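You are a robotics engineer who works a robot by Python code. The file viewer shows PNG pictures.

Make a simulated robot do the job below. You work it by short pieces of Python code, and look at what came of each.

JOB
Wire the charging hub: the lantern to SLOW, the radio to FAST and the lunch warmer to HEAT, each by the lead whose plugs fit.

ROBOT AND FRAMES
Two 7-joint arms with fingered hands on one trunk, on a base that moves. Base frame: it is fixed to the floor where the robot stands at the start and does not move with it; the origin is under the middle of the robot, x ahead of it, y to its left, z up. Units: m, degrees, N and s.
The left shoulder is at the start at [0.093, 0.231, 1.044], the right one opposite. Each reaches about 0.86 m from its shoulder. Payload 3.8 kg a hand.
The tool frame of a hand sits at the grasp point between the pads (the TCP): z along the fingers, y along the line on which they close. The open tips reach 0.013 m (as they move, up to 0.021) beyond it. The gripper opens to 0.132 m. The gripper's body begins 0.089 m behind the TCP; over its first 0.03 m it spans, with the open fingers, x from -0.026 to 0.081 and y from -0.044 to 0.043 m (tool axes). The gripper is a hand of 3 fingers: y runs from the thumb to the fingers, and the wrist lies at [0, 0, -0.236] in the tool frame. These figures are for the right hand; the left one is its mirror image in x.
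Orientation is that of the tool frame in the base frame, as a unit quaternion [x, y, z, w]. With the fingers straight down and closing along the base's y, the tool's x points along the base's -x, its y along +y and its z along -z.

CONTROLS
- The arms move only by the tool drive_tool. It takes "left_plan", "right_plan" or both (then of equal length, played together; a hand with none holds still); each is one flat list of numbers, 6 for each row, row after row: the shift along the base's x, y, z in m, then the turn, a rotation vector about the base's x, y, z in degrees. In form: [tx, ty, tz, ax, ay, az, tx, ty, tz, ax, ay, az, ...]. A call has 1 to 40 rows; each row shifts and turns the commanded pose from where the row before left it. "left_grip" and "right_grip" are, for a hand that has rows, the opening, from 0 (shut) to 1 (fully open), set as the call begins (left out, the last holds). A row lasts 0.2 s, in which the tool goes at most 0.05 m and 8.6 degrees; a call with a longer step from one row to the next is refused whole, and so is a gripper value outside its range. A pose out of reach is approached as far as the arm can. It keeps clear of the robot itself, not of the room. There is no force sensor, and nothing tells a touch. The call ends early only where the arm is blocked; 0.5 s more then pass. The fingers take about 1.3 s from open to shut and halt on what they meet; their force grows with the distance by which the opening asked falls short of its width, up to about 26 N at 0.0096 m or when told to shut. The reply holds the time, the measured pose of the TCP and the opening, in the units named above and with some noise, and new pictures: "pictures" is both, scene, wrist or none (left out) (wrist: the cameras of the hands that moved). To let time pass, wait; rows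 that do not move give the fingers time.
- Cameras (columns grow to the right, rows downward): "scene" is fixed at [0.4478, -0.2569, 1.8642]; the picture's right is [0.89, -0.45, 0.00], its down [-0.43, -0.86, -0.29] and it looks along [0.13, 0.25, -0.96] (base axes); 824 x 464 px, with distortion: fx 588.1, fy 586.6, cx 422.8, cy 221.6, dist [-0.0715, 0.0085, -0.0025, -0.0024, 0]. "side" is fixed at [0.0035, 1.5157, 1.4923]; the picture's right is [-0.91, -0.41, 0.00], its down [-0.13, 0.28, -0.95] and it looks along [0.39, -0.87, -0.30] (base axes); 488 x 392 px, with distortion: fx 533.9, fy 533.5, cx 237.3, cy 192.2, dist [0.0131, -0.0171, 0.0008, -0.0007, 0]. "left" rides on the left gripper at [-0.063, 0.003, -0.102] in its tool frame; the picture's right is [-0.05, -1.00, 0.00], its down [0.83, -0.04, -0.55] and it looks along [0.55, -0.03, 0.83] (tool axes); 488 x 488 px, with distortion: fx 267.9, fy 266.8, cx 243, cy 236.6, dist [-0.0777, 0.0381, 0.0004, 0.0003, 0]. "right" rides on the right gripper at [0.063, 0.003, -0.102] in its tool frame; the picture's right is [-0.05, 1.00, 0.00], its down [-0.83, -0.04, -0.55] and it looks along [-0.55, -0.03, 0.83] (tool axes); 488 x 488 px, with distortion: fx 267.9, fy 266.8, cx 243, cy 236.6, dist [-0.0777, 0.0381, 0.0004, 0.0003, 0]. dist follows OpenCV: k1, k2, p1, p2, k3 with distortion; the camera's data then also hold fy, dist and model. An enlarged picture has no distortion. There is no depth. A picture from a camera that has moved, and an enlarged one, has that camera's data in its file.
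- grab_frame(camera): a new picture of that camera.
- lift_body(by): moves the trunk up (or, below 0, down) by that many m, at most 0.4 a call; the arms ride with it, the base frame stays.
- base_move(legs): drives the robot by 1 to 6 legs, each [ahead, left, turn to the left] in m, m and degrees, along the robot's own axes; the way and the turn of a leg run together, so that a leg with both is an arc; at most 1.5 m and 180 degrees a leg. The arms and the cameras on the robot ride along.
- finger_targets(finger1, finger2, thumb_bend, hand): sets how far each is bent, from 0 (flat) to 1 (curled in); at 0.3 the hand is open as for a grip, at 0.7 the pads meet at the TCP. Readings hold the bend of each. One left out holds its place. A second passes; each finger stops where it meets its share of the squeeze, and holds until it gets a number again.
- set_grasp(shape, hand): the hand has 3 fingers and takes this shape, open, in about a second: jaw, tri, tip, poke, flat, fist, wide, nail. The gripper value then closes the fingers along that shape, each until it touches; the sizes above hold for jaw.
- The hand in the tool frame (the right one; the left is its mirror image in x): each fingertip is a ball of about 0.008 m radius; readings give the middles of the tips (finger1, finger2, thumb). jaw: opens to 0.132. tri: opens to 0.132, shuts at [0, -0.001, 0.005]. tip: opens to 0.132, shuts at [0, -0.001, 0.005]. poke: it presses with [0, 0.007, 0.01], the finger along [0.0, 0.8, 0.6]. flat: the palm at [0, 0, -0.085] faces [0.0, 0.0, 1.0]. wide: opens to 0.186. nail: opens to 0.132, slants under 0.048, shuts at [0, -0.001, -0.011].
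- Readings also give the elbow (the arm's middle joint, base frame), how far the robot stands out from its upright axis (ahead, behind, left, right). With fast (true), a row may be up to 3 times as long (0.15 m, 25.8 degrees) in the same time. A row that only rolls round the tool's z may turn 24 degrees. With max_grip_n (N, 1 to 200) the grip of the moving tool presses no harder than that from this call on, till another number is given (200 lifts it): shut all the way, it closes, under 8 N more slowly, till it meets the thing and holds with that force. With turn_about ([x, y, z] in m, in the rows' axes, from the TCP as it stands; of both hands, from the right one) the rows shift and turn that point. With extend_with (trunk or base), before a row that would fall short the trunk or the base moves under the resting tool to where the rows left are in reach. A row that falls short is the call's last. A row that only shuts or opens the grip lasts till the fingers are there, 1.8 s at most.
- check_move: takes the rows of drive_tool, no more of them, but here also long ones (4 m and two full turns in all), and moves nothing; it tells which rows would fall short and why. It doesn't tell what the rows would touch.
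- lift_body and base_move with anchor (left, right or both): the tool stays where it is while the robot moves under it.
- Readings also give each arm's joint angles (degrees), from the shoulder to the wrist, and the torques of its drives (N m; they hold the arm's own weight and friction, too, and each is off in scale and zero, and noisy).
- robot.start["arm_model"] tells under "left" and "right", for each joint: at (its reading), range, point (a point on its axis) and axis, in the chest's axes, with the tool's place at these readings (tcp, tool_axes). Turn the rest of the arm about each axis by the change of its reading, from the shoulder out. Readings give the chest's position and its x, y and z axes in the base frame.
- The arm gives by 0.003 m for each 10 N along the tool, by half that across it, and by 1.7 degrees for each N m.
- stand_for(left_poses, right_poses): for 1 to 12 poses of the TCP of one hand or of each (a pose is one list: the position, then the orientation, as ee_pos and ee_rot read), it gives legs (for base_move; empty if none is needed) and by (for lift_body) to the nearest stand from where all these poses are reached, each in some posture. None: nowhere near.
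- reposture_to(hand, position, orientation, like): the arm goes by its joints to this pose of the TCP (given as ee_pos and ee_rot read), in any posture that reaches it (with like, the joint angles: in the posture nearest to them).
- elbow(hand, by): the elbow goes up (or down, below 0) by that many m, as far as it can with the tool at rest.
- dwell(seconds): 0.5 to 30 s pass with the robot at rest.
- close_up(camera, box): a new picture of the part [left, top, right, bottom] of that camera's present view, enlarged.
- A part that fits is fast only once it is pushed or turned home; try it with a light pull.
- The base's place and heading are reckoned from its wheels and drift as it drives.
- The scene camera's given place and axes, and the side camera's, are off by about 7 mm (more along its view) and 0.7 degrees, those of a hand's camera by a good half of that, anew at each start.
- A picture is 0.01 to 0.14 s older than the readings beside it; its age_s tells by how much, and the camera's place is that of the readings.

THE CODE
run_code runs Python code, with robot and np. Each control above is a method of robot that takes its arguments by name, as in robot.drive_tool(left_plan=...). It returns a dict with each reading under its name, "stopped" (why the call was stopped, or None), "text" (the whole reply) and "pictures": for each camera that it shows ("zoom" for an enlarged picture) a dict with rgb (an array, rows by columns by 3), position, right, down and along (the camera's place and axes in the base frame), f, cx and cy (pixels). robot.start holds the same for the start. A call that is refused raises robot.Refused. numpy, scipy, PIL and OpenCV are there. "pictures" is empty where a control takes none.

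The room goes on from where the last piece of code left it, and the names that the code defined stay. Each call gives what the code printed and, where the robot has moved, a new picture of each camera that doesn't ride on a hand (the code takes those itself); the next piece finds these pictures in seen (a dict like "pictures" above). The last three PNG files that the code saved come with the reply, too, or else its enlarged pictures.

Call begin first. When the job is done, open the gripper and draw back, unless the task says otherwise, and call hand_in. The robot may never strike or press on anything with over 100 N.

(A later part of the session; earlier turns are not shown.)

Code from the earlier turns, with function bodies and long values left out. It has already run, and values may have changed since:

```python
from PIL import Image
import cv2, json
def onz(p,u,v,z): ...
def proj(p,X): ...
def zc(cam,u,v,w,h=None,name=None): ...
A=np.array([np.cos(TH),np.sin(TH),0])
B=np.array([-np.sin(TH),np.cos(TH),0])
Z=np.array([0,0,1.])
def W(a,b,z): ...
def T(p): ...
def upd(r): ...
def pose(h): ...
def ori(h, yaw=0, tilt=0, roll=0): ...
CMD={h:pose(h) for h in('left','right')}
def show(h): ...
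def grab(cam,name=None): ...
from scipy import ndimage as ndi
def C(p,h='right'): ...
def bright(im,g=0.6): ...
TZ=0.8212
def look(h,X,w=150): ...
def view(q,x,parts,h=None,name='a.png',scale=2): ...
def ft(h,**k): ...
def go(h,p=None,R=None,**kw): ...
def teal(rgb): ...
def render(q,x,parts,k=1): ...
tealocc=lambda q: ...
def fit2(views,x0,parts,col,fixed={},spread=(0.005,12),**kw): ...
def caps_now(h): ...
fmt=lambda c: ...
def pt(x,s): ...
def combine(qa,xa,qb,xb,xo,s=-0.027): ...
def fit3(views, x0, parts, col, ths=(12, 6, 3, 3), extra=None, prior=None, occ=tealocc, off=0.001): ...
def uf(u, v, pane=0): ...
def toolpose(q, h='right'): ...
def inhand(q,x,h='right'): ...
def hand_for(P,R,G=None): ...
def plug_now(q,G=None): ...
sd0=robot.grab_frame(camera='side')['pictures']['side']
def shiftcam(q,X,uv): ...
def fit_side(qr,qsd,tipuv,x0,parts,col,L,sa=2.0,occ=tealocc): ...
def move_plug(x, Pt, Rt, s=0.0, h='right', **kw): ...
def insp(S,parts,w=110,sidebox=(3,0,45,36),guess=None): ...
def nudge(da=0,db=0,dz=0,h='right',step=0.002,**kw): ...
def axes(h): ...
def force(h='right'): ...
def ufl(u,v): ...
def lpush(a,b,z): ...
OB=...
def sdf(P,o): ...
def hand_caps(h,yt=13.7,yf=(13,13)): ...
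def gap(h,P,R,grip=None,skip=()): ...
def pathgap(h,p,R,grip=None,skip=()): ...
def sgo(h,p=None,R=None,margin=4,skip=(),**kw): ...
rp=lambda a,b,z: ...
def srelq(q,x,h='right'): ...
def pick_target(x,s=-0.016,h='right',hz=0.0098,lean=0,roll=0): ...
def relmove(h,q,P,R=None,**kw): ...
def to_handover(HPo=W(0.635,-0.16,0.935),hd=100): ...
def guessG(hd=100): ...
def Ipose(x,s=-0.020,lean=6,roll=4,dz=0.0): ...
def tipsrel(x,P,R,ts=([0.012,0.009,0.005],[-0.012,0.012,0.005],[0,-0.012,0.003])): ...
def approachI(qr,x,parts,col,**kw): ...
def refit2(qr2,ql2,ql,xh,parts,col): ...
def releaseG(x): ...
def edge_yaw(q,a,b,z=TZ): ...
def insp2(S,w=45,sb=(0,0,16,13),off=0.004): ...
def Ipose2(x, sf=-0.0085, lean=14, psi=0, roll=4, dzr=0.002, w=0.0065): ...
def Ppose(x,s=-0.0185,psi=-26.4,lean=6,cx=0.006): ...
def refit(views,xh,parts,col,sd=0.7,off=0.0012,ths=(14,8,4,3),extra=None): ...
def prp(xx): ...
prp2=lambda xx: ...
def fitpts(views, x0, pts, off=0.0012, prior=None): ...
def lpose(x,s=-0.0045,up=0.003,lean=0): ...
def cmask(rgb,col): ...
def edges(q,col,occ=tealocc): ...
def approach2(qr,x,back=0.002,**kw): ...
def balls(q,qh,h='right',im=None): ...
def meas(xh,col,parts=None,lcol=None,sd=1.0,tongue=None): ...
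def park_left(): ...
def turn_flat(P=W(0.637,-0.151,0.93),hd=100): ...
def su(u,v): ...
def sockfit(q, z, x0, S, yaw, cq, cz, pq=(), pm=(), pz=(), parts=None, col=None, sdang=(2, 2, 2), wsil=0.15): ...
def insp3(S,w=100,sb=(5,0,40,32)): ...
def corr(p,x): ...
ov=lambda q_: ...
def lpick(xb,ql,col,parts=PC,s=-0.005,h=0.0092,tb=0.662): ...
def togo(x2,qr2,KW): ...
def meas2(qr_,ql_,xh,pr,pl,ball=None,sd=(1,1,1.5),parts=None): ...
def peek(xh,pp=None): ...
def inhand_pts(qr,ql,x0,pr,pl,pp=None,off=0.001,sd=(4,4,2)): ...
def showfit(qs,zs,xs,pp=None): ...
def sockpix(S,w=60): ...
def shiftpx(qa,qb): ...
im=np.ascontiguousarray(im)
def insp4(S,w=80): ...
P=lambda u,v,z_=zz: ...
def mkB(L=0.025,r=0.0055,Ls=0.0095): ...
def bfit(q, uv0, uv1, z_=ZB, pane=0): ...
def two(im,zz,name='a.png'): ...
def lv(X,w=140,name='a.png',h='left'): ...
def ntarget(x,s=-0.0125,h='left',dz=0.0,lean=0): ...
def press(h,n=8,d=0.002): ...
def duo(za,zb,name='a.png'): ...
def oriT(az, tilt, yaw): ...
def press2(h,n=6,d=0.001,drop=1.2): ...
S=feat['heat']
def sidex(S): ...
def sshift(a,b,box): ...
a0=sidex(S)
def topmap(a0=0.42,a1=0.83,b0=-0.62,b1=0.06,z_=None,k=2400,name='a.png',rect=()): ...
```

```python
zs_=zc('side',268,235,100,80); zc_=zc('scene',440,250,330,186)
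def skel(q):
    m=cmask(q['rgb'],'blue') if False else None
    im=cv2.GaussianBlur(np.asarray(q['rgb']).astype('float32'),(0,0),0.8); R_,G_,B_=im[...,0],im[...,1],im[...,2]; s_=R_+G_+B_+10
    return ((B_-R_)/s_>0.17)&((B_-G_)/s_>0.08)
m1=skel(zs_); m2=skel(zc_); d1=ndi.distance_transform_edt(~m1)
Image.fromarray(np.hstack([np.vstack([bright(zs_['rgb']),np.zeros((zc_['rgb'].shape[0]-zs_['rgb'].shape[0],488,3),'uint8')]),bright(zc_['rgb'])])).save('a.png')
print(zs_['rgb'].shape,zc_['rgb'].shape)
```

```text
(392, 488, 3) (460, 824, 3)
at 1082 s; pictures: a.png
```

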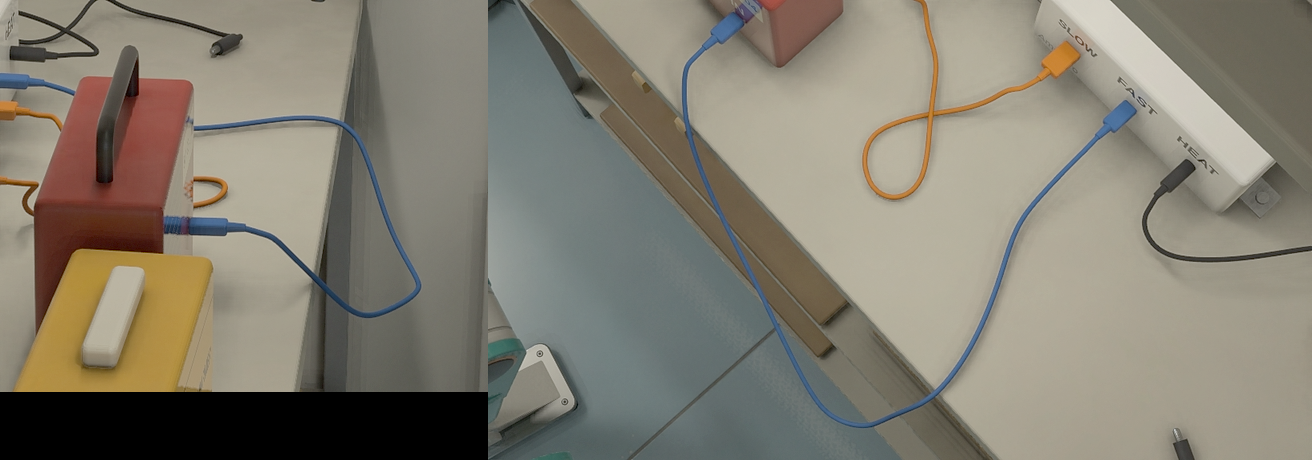

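```python
ps=[(702,50),(686,70),(685,110),(700,170),(730,232),(765,298),(795,365),(820,407),(850,424),(880,421),(912,408),(935,395),(970,343),(998,280),(1025,215),(1060,172),(1095,140)]
zc2=C(zc_,'scene') if False else zc_
out=[]
for u,v in ps:
    zs=np.arange(0.68,0.875,0.002); X=np.array([onz(zc2,u-488,v,z_) for z_ in zs]); uv=proj(zs_,X); uv=uv if uv.shape[0]==2 else uv.T
    ok=(uv[0]>0)&(uv[0]<487)&(uv[1]>0)&(uv[1]<391); d=np.where(ok,d1[np.clip(uv[1],0,391).astype(int),np.clip(uv[0],0,487).astype(int)],99)
    lab,n_=ndi.label(d<2.5); print((u,v),[T(X[lab==i+1].mean(0)).round(3).tolist() for i in range(n_)])
```

```text
(702, 50) [[0.535, -0.004, 0.866]]
(686, 70) [[0.518, -0.004, 0.855]]
(685, 110) [[0.5, -0.019, 0.83]]
(700, 170) [[0.482, -0.054, 0.797]]
(730, 232) [[0.47, -0.1, 0.77], [0.463, -0.117, 0.838]]
(765, 298) [[0.457, -0.155, 0.753], [0.454, -0.163, 0.793]]
(795, 365) [[0.441, -0.209, 0.745]]
(820, 407) []
(850, 424) [[0.444, -0.27, 0.718]]
(880, 421) [[0.465, -0.282, 0.692], [0.461, -0.286, 0.745]]
(912, 408) [[0.493, -0.291, 0.685], [0.481, -0.298, 0.792]]
(935, 395) [[0.512, -0.297, 0.7], [0.497, -0.304, 0.821]]
(970, 343) [[0.555, -0.288, 0.742], [0.54, -0.294, 0.832]]
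(998, 280) [[0.603, -0.267, 0.755], [0.587, -0.273, 0.83]]
(1025, 215) []
(1060, 172) []
(1095, 140) [[0.704, -0.248, 0.863]]
at 1082 s; pictures: none, as the robot has not moved
```

```python
Rg=ori('right',15); tg=W(0.597,-0.178,0.8195)
sgo('right',W(0.52,-0.25,0.93),Rg,step=0.025,quiet=True)
sgo('right',tg+Z*0.06,Rg,step=0.02,quiet=True)
sgo('right',tg+Z*0.015,Rg,step=0.008,skip=('table',)); upd(robot.dwell(seconds=0.5))
q=look('right',tg,260); Image.fromarray(balls(q,q,im=view(q,None,None,name=None))).save('a.png')
```

```text
right T [ 0.6004 -0.1794  0.8349] err mm [ 3.4 -1.4  0.4] rot err [-0.3  0.6  0.1] open 0.0208 J [97.4, 41.5, -64.0, 94.8, 81.5, -95.3, -47.3] elbow [ 0.419 -0.414  1.05 ] stopped None
at 1088 s; pictures: scene, side, a.png
```

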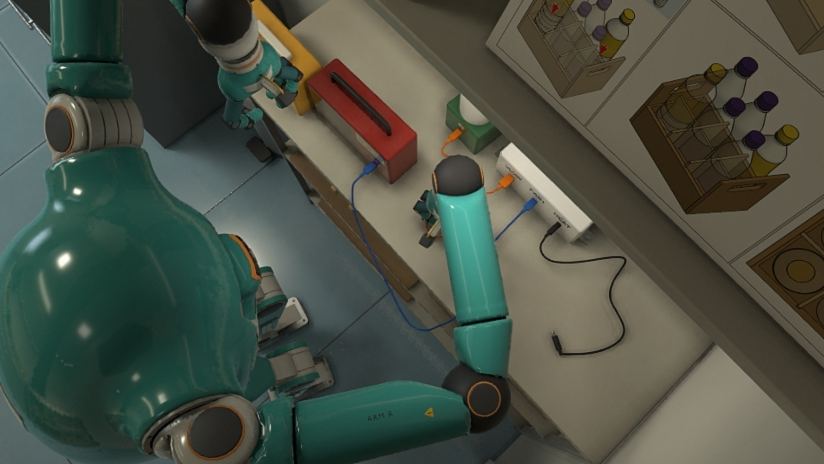

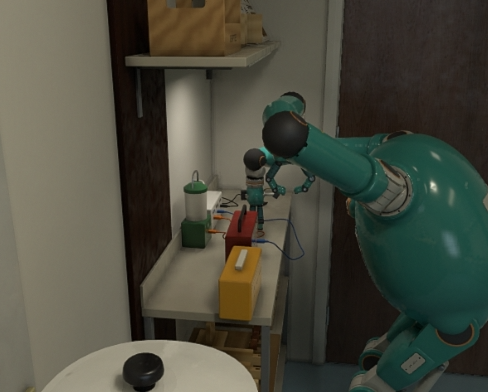

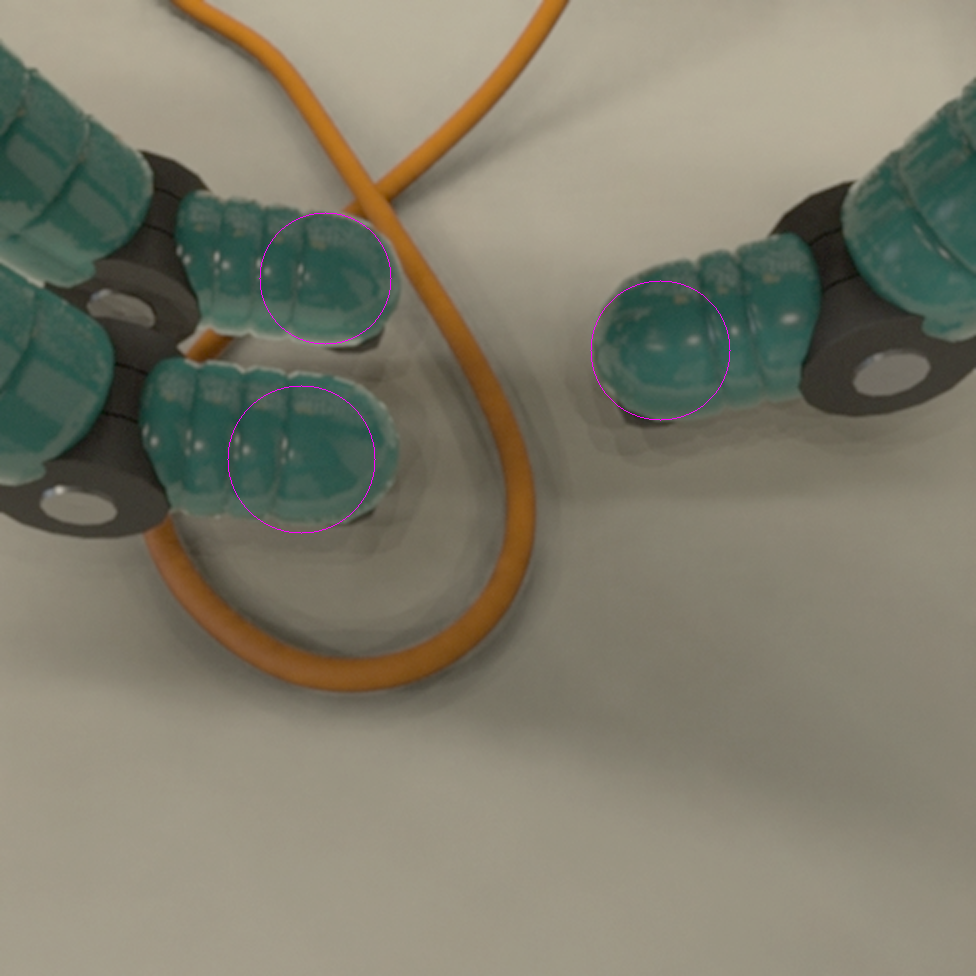

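```python
go('right',tg+W(-0.003,0,0.002),step=0.004,quiet=True)
print(press2('right',6,drop=0.6))
go('right',CMD['right'][0]+Z*0.0012,quiet=True)
go('right',grip=0.06,max_grip_n=5,quiet=True)
qa=look('right',pose('right')[0],300)
z0=T(CMD['right'][0])[2]
go('right',W(0.605,-0.14,z0),ori('right',8),step=0.006,quiet=True); print(force())
go('right',W(0.61,-0.108,z0),ori('right',0),step=0.006); print(force())
upd(robot.dwell(seconds=0.5)); qb=C(grab('right'),'right')
Image.fromarray(np.hstack([view(qa,None,None,name=None),view(qb,None,None,name=None)])).save('a.png')
```

```text
0.8205 [ 0.5967 -0.1803  0.8202] [-0.0105 -0.0116 -0.0105] [16.05  3.64  6.47]
0.8195 [ 0.5967 -0.1803  0.8203] [-0.0105 -0.0116 -0.0105] [16.29  4.34  6.56]
0.8185 [ 0.5963 -0.1796  0.8181] [-0.0105 -0.0116 -0.0105] [16.34  3.87  6.52]
0.8175 [ 0.5959 -0.1777  0.8173] [-0.0105 -0.0116 -0.0121] [15.79  4.35  6.47]
0.8165 [ 0.5961 -0.179   0.8162] [-0.0105 -0.0107 -0.0121] [14.54  4.01  5.26]
True
[0.7 2.1]
right T [ 0.6126 -0.1101  0.8178] err mm [ 2.6 -2.1  0.1] rot err [-0.5  0.3  0.6] open 0.0082 J [99.8, 30.1, -66.3, 86.8, 78.7, -94.5, -29.2] elbow [ 0.448 -0.354  1.038] stopped None
[0.8 1.6]
at 1101 s; pictures: scene, side, a.png
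```

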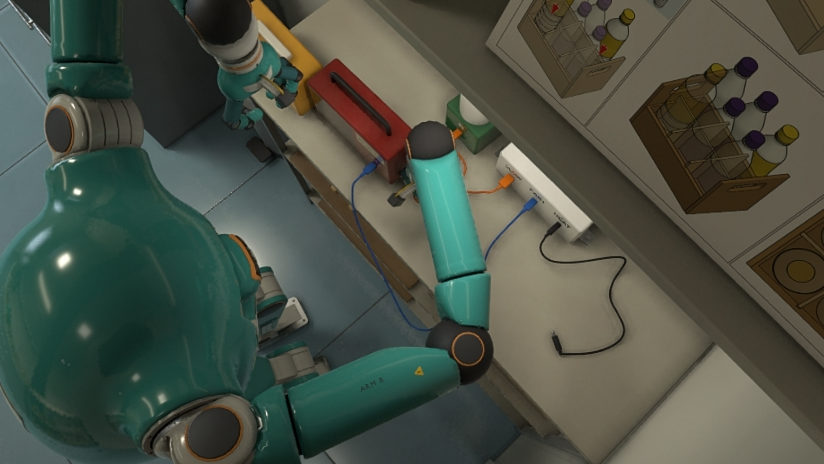

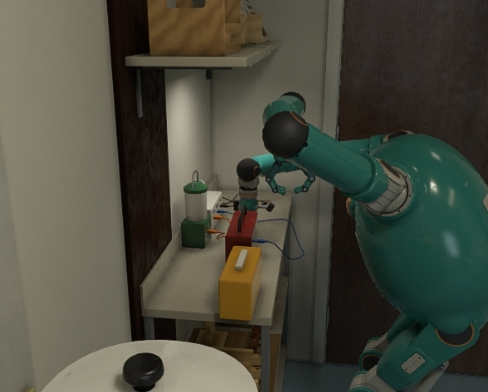

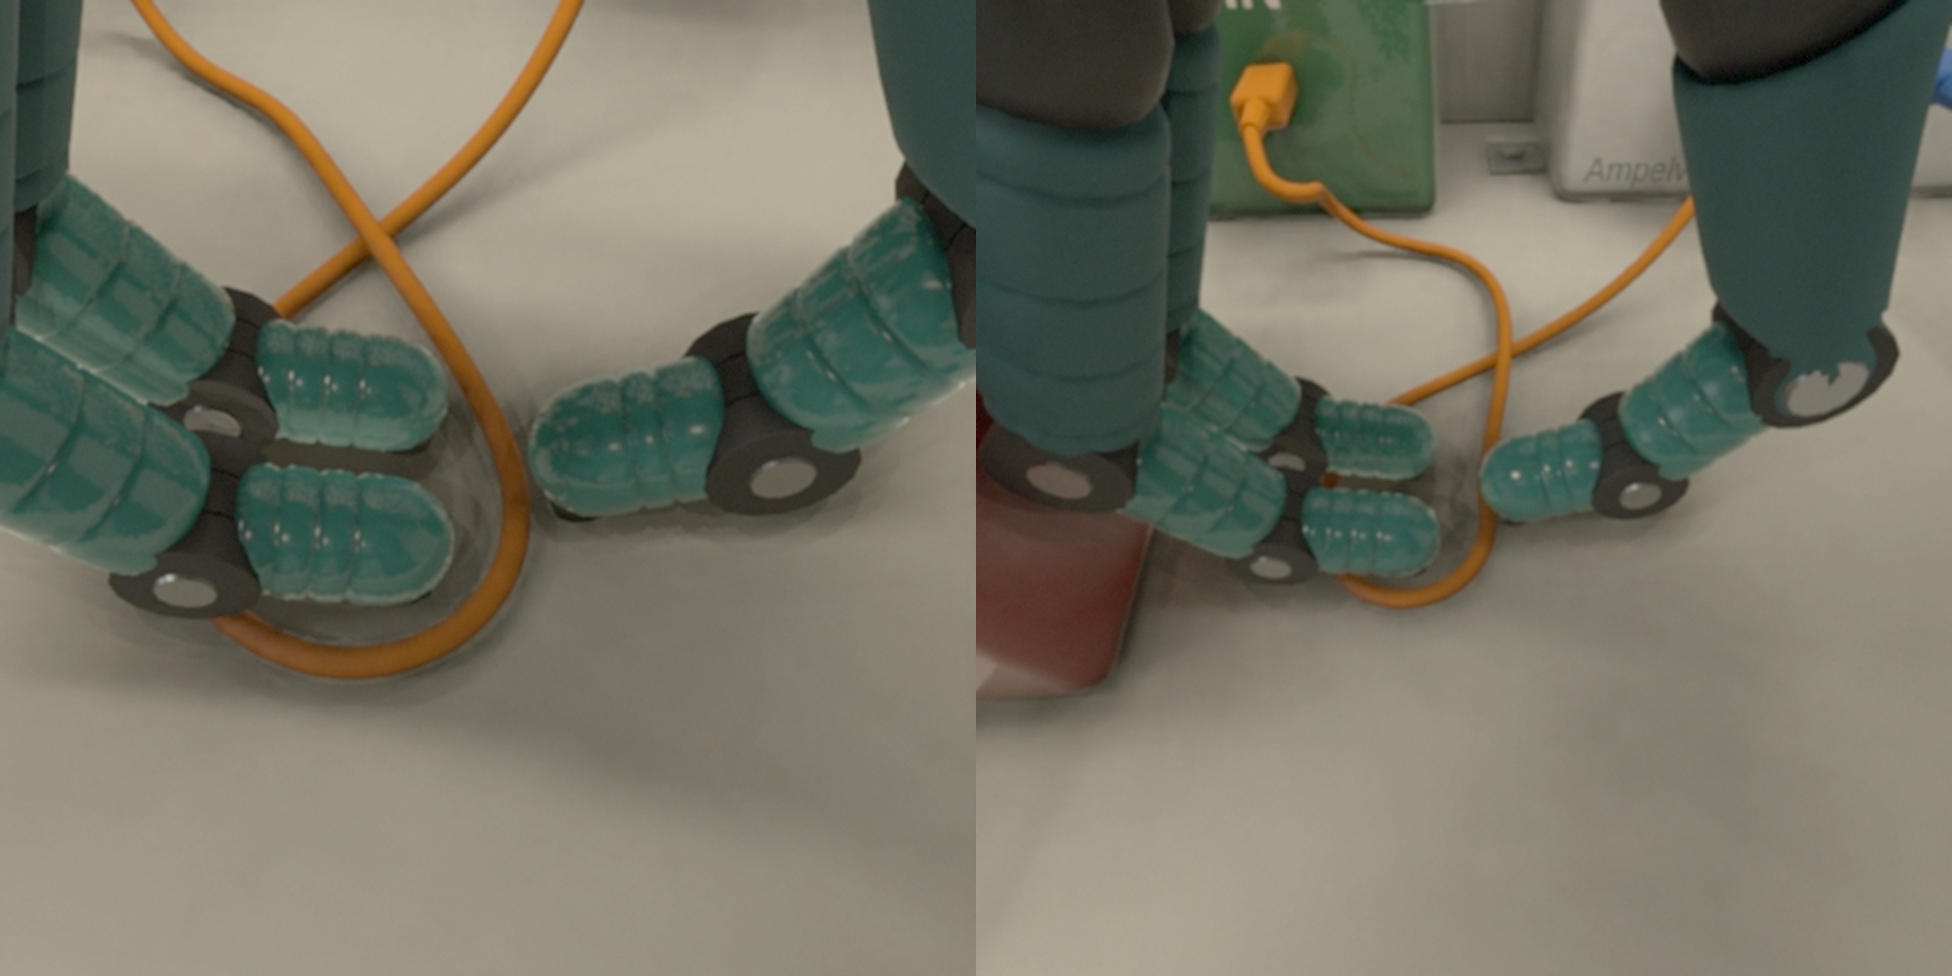

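```python
go('right',CMD['right'][0]+W(0,-0.003,0.03),step=0.006,quiet=True)
sgo('right',W(0.58,-0.16,0.92),step=0.015,quiet=True,skip=('table',))
sgo('right',W(0.41,-0.38,0.94),ori('right',30,0),step=0.03,quiet=True,grip=0.16)
upd(robot.dwell(seconds=0.5))
topmap(rect=[((0.6875,-0.2385,10),(255,0,255)),((0.647,-0.24,0),(0,255,255))])
```

```text
at 1107 s; pictures: scene, side, a.png
```

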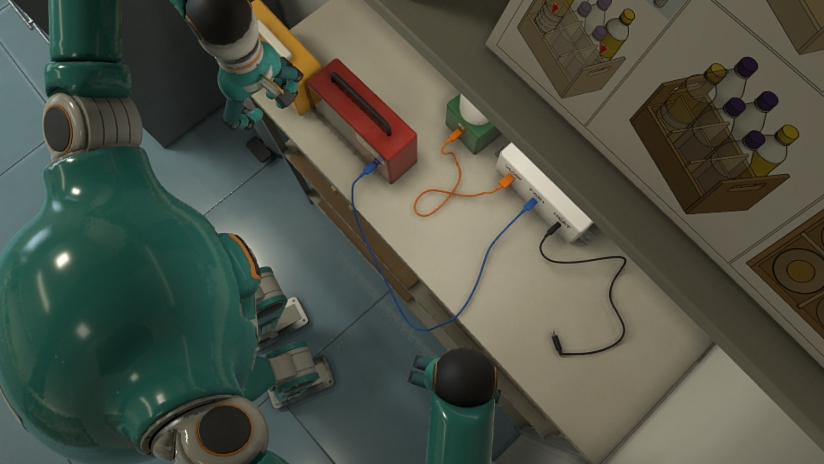

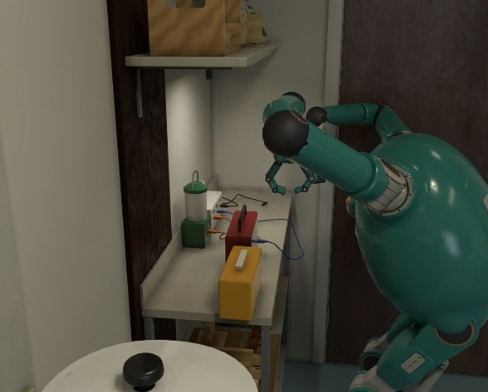

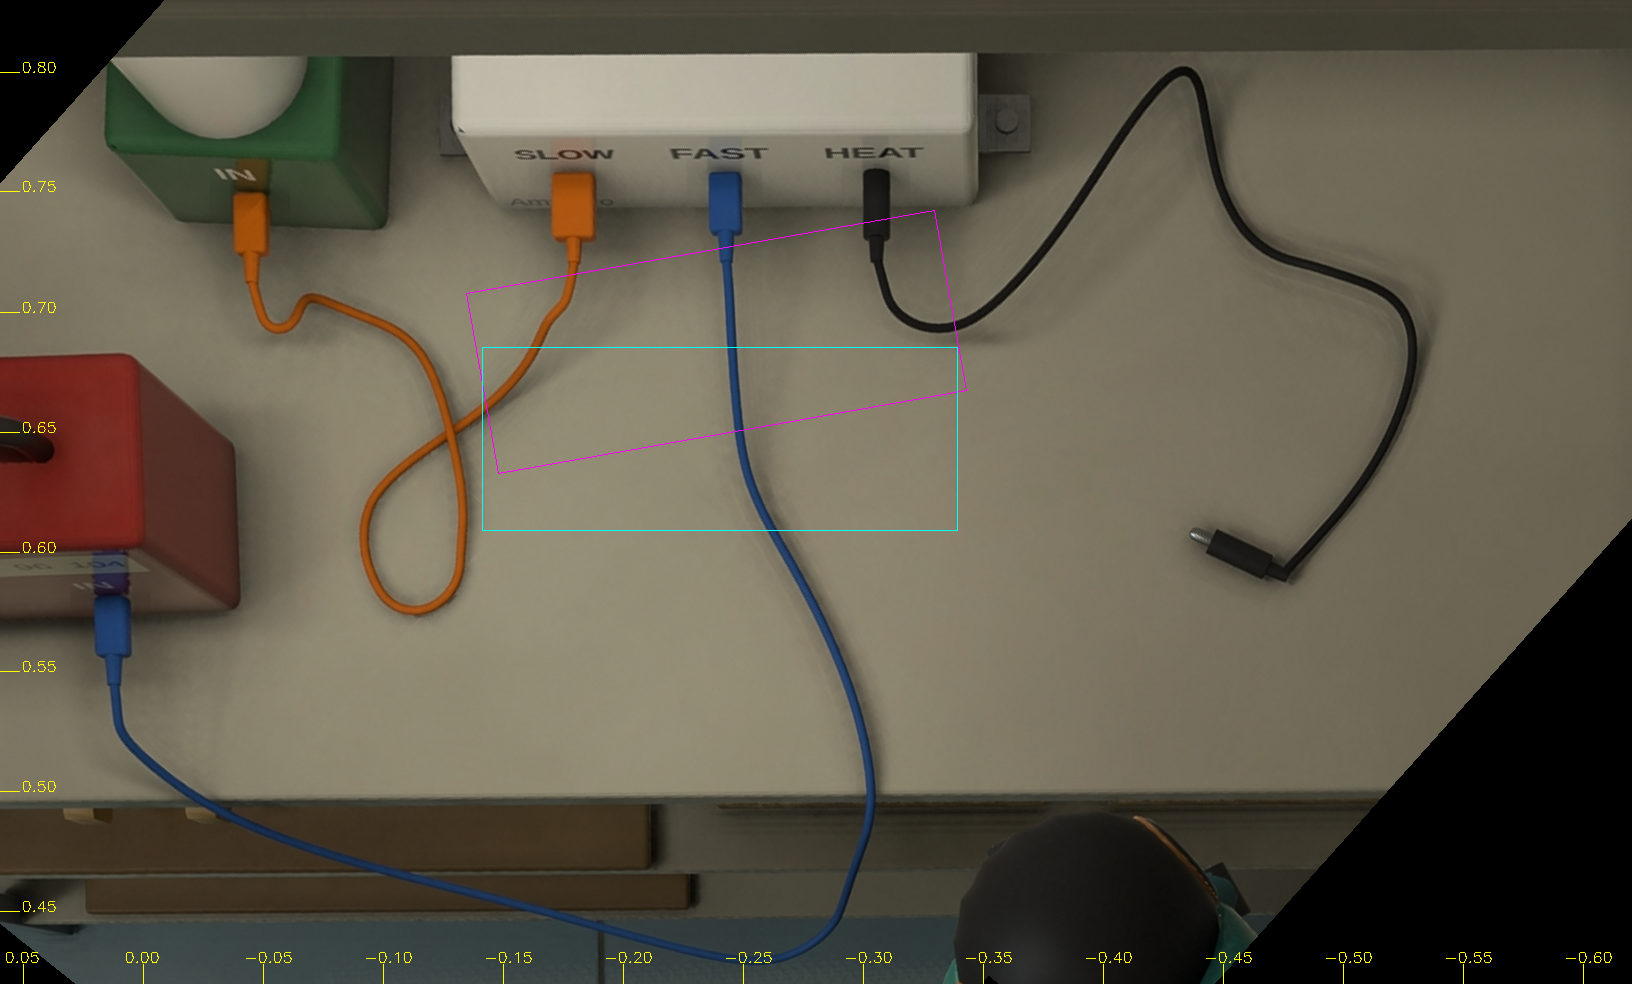

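```python
import inspect
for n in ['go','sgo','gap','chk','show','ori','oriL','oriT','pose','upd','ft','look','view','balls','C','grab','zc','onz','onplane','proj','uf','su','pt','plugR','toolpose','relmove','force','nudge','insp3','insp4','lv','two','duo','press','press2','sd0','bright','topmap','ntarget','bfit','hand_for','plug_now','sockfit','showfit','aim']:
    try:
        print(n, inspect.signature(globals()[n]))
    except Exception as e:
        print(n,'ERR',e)
print(OB)
show()
topmap(rect=[((0.6875,-0.2385,10),(255,0,0)),((0.647,-0.24,2),(0,255,0))])
```

```text
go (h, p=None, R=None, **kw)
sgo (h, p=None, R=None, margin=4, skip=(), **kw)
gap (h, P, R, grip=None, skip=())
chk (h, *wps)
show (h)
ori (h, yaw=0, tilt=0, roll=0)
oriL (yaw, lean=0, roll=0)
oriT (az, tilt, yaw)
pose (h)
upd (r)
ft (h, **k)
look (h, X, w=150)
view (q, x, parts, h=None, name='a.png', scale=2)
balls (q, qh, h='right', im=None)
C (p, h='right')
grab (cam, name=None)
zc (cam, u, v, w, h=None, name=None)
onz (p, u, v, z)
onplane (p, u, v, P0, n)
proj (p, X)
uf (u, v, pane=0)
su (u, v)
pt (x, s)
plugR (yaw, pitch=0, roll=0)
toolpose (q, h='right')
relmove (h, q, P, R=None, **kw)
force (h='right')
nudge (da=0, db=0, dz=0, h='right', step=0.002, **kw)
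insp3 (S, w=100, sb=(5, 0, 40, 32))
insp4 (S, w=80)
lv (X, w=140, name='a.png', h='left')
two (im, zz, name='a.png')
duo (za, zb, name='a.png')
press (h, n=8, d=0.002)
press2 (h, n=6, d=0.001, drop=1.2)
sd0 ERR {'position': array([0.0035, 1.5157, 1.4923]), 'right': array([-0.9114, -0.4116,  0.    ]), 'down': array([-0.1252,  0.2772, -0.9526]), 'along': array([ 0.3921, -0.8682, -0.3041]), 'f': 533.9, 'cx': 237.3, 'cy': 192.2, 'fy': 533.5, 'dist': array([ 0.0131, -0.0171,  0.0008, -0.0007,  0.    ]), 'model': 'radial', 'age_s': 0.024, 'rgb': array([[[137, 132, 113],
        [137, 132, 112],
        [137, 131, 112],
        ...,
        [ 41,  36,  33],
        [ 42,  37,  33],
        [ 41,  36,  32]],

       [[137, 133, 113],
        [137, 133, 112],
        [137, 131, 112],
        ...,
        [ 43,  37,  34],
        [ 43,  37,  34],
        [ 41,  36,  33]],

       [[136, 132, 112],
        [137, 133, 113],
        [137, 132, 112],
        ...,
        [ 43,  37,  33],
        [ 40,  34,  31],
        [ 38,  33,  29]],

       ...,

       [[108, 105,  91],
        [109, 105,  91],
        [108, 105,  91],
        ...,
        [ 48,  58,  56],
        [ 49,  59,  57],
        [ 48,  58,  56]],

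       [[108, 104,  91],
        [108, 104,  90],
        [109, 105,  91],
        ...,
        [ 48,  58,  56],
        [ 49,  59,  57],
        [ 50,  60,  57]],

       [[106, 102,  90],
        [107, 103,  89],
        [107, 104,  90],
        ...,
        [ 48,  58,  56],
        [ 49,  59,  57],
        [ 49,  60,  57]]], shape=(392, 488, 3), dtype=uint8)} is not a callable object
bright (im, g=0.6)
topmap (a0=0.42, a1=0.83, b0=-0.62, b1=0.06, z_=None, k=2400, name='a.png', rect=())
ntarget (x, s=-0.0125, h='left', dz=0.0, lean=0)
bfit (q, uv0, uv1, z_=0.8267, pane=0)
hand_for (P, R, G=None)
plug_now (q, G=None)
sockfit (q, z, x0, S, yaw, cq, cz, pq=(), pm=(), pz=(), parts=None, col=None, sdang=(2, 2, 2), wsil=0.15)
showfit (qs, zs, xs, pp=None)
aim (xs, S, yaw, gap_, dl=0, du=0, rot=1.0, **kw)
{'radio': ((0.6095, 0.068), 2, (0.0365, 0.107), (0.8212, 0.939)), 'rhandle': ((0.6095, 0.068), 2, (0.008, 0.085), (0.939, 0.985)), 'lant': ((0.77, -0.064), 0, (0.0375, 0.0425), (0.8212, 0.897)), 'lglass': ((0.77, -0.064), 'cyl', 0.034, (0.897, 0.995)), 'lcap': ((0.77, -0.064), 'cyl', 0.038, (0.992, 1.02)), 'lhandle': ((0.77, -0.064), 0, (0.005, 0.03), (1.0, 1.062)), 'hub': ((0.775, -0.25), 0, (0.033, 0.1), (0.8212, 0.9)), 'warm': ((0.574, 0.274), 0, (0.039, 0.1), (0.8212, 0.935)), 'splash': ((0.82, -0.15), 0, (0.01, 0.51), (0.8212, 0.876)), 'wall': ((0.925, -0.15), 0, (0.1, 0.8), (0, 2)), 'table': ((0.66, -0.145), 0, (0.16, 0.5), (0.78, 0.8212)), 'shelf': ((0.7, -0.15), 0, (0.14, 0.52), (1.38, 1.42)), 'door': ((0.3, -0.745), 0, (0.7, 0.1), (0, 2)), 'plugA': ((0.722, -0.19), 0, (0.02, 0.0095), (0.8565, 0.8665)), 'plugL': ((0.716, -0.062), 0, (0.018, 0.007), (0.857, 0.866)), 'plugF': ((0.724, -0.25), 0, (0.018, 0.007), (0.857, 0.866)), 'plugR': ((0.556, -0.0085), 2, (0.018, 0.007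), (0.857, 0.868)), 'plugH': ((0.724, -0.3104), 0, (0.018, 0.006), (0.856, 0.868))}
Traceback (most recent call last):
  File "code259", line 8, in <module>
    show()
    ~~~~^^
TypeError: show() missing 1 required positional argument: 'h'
at 1107 s; pictures: none, as the robot has not moved
```

```python
show('right'); show('left')
topmap(rect=[((0.6875,-0.2385,10),(255,0,0)),((0.647,-0.24,2),(0,255,0))])
p=grab('scene','b.png')
p=grab('side','c.png')
```

```text
right T [ 0.4142 -0.3846  0.941 ] err mm [ 4.2 -4.6  1. ] rot err [-0.2  0.2  0. ] open 0.0198 J [83.4, 96.5, -45.0, 130.5, 104.8, -92.3, -77.0] elbow [ 0.176 -0.566  1.157] stopped None
left T [0.4713 0.1001 1.0489] err mm [ 1.3  0.1 -1.1] rot err [-0.3  0.5 -0. ] open 0.0214 J [150.1, 86.7, -90.0, 136.0, -51.5, 88.2, -82.0] elbow [0.47  0.402 1.277] stopped None
at 1107 s; pictures: a.png, b.png, c.png
```

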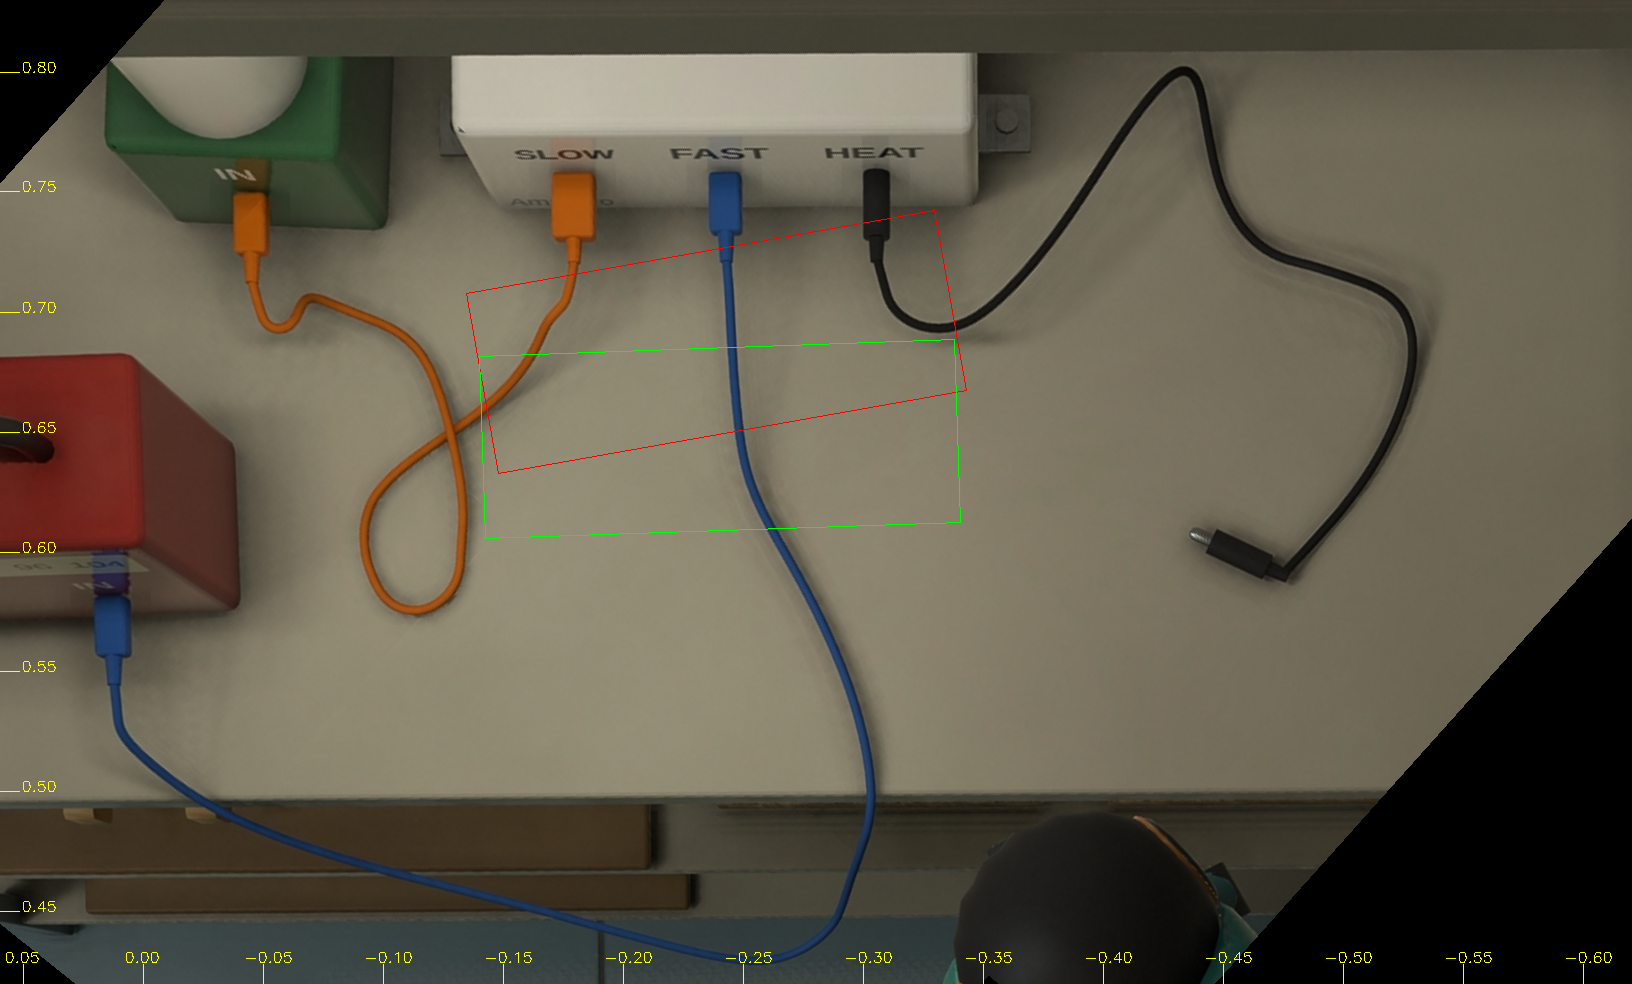

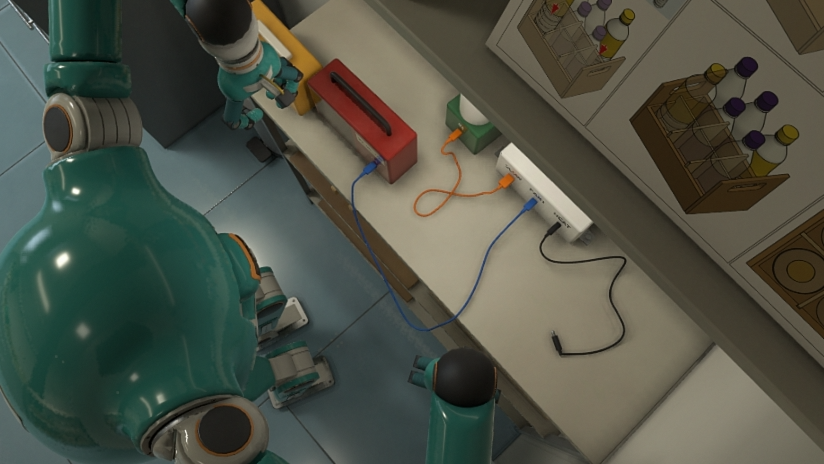

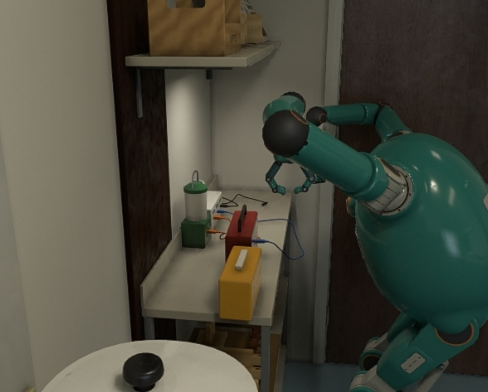

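```python
R=ori('right',25)
sgo('right',W(0.50,-0.32,0.94),R)
sgo('right',W(0.585,-0.276,0.855),R,skip=('table',))
show('right')
q=look('right',W(0.585,-0.276,TZ+0.002),260)
im=balls(q,q)
print(type(im))
```

```text
right T [ 0.5044 -0.3223  0.9417] err mm [ 4.4 -2.3  1.7] rot err [-0.7  0.1 -0.1] open 0.0198 J [96.5, 73.7, -52.2, 117.0, 98.7, -101.1, -63.1] elbow [ 0.305 -0.531  1.119] stopped None
right T [ 0.589  -0.2764  0.8545] err mm [ 4.  -0.4 -0.5] rot err [-0.5  0.3 -0. ] open 0.0198 J [94.6, 55.7, -60.2, 99.9, 84.9, -96.0, -66.1] elbow [ 0.374 -0.478  1.068] stopped None
right T [ 0.589  -0.2764  0.8545] err mm [ 4.  -0.4 -0.5] rot err [-0.5  0.3 -0. ] open 0.0198 J [94.6, 55.7, -60.2, 99.9, 84.9, -96.0, -66.1] elbow [ 0.374 -0.478  1.068] stopped None
Traceback (most recent call last):
  File "code261", line 6, in <module>
    im=balls(q,q)
  File "code137", line 9, in balls
    cv2.circle(im,(int(975-(2*u+0.5)),int(975-(2*v+0.5))),int(2*r_),(255,0,255),1)
    ~~~~~~~~~~^^^^^^^^^^^^^^^^^^^^^^^^^^^^^^^^^^^^^^^^^^^^^^^^^^^^^^^^^^^^^^^^^^^^
cv2.error: OpenCV(4.12.0) :-1: error: (-5:Bad argument) in function 'circle'
> Overload resolution failed:
>  - img data type = object is not supported
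>  - Expected Ptr<cv::UMat> for argument 'img'
at 1110 s; pictures: scene, side, 2044_zoom.png
```

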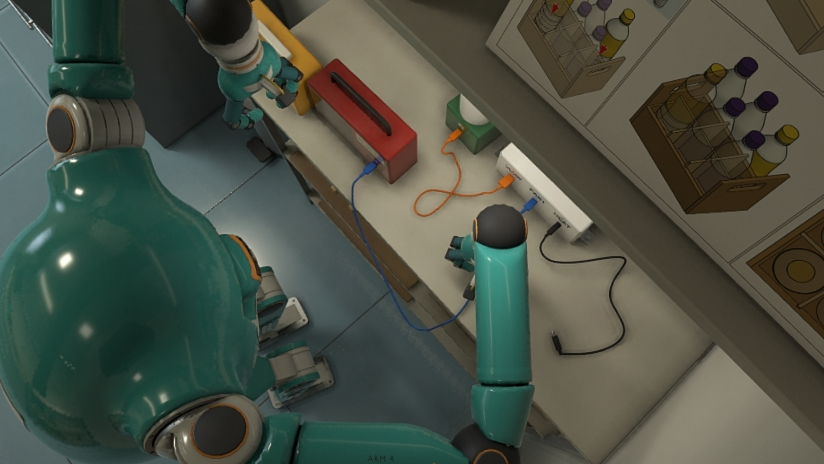

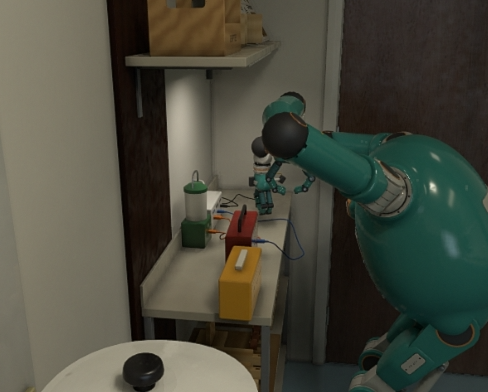

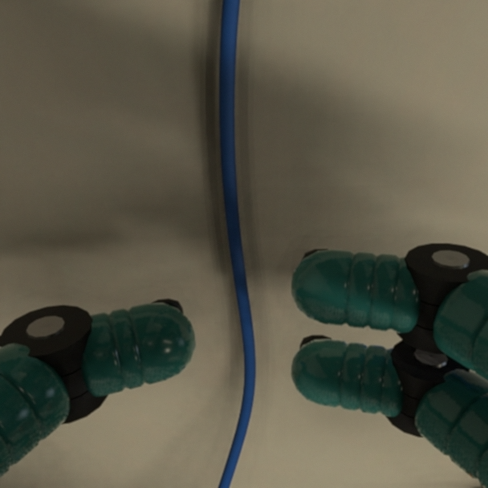

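```python
go('right',W(0.585,-0.276,0.824),R)
press2('right',10,drop=0.6)
show('right'); print(force('right'))
nudge(dz=1.2)
go('right',grip=0.06,max_grip_n=5)
show('right'); print(force('right'))
q=look('right',W(0.585,-0.276,TZ+0.002),260)
```

```text
right T [ 0.5863 -0.277   0.8215] err mm [ 1.3 -1.  -2.5] rot err [-0.4  0.2 -0. ] open 0.0198 J [91.2, 54.9, -62.2, 99.4, 81.8, -92.3, -66.7] elbow [ 0.37  -0.477  1.051] stopped None
0.823 [ 0.5871 -0.2791  0.8222] [-0.0112 -0.011  -0.011 ] [15.09  4.56  6.25]
0.822 [ 0.5887 -0.2775  0.8204] [-0.0112 -0.011  -0.011 ] [14.99  5.55  6.45]
0.821 [ 0.5886 -0.2796  0.8202] [-0.0112 -0.011  -0.011 ] [15.13  5.44  6.23]
0.82 [ 0.5877 -0.2776  0.8197] [-0.0112 -0.011  -0.011 ] [14.95  5.72  6.52]
0.819 [ 0.5879 -0.2771  0.8189] [-0.0112 -0.011  -0.011 ] [15.17  5.33  6.35]
0.818 [ 0.588  -0.277   0.8167] [-0.0112 -0.011  -0.0123] [14.59  5.08  6.14]
right T [ 0.588  -0.277   0.8167] err mm [ 3.  -1.  -1.3] rot err [-0.5  0.1 -0. ] open 0.0197 J [90.8, 54.8, -62.4, 99.1, 81.3, -91.9, -67.0] elbow [ 0.37  -0.478  1.05 ] stopped None
[-0.2 -0.6]
right T [ 0.5872 -0.2774  0.8176] err mm [ 2.2 -1.4 -1.6] rot err [-0.5  0.1 -0. ] open 0.0089 J [90.9, 54.8, -62.3, 99.1, 81.4, -92.0, -66.9] elbow [ 0.367 -0.479  1.052] stopped None
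right T [ 0.5872 -0.2774  0.8176] err mm [ 2.2 -1.4 -1.6] rot err [-0.5  0.1 -0. ] open 0.0089 J [90.9, 54.8, -62.3, 99.1, 81.4, -92.0, -66.9] elbow [ 0.367 -0.479  1.052] stopped None
[-0.3 -0.8]
at 1120 s; pictures: scene, side, 2063_zoom.png
```

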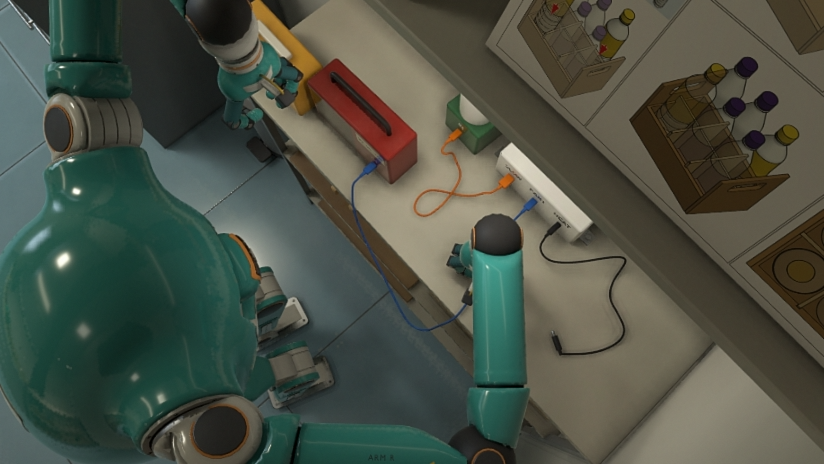

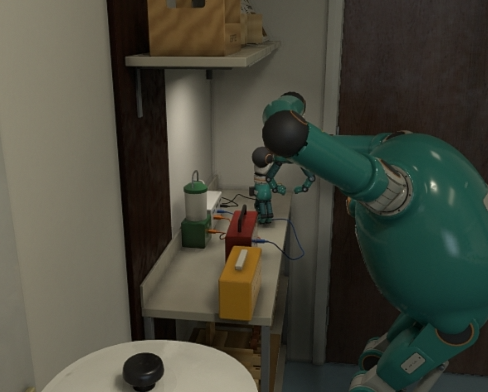

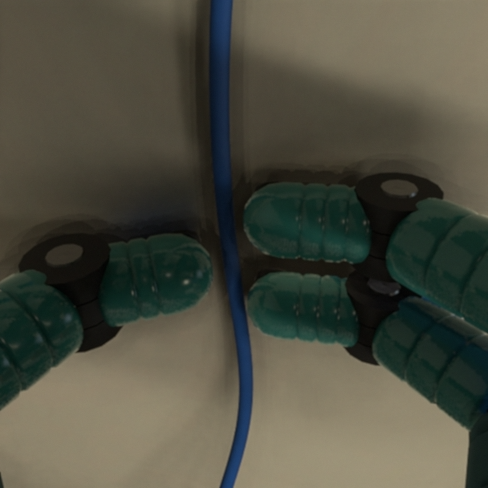

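```python
z0=CMD['right'][0][2] if isinstance(CMD['right'],(list,tuple)) else None
print(CMD['right'])
for (da,db) in [(5,-25),(8,-25),(12,-22)]:
    nudge(da=da,db=db,step=0.008)
    print(np.round(T(pose('right')[0]),4),force('right'))
q=grab('right','b.png')
topmap(rect=[((0.647,-0.24,2),(0,255,0))])
```

```text
(array([ 0.6365, -0.1152,  0.8192]), array([[-0.766 , -0.6428,  0.    ],
       [-0.6428,  0.766 ,  0.    ],
       [ 0.    ,  0.    , -1.    ]]))
[ 0.5899 -0.3037  0.8189] [-0.3 -1.2]
[ 0.5997 -0.3275  0.8193] [-0.8 -1.1]
[ 0.6122 -0.3486  0.8178] [-0.6 -1.9]
at 1123 s; pictures: scene, side, b.png, a.png
```

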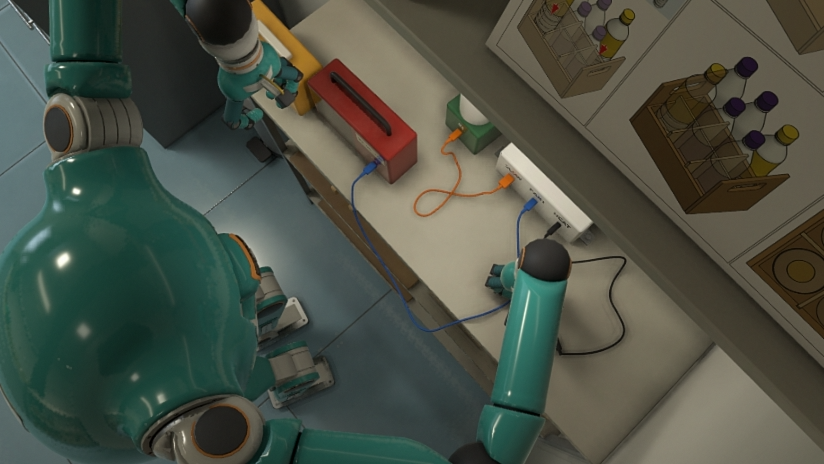

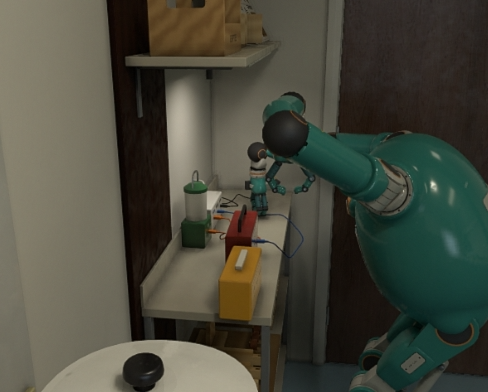

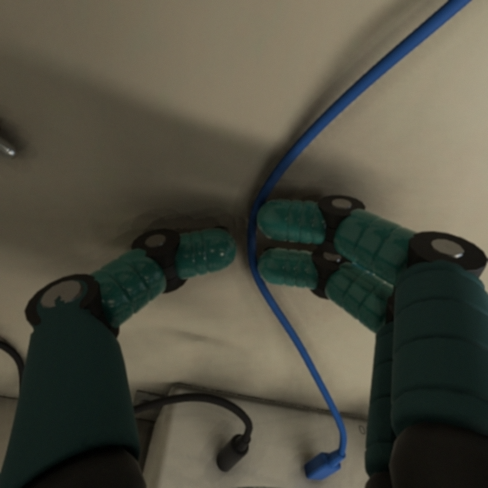

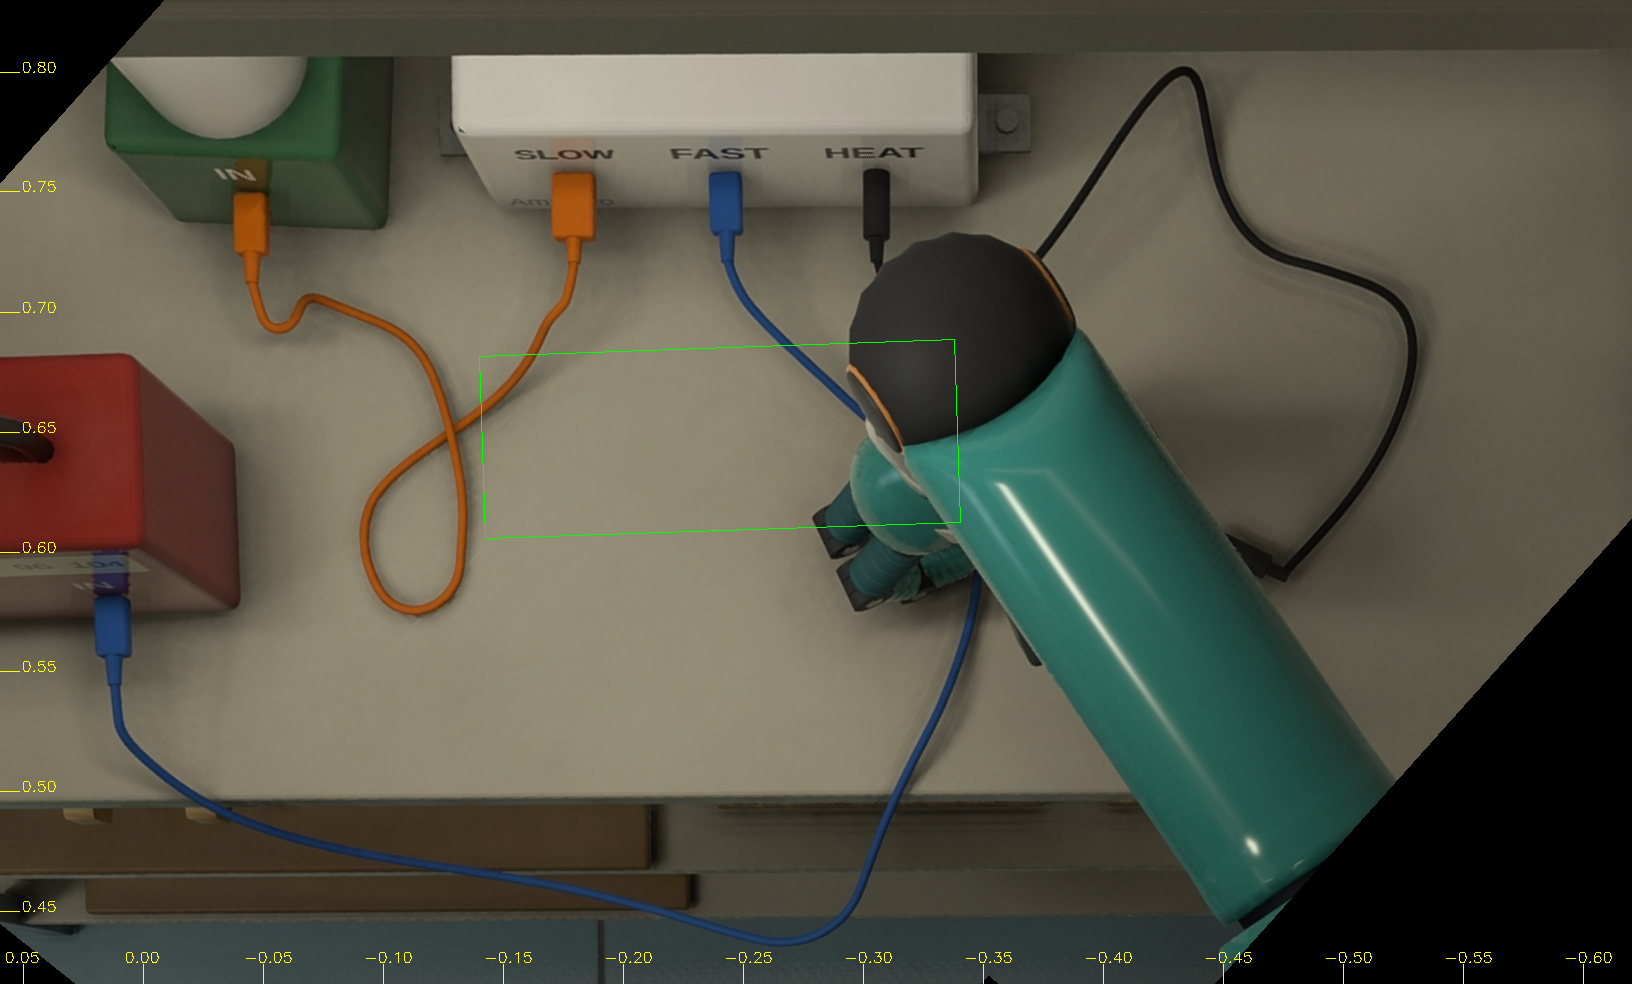

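```python
for (da,db) in [(14,-18),(14,-12)]:
    nudge(da=da,db=db,step=0.008)
    print(np.round(T(pose('right')[0]),4),force('right'))
q=grab('right','b.png')
topmap(rect=[((0.647,-0.24,2),(0,255,0))])
```

```text
[ 0.6265 -0.3676  0.8171] [-0.1 -1.6]
[ 0.6405 -0.3796  0.8184] [-0.2 -1.8]
at 1125 s; pictures: scene, side, b.png, a.png
```

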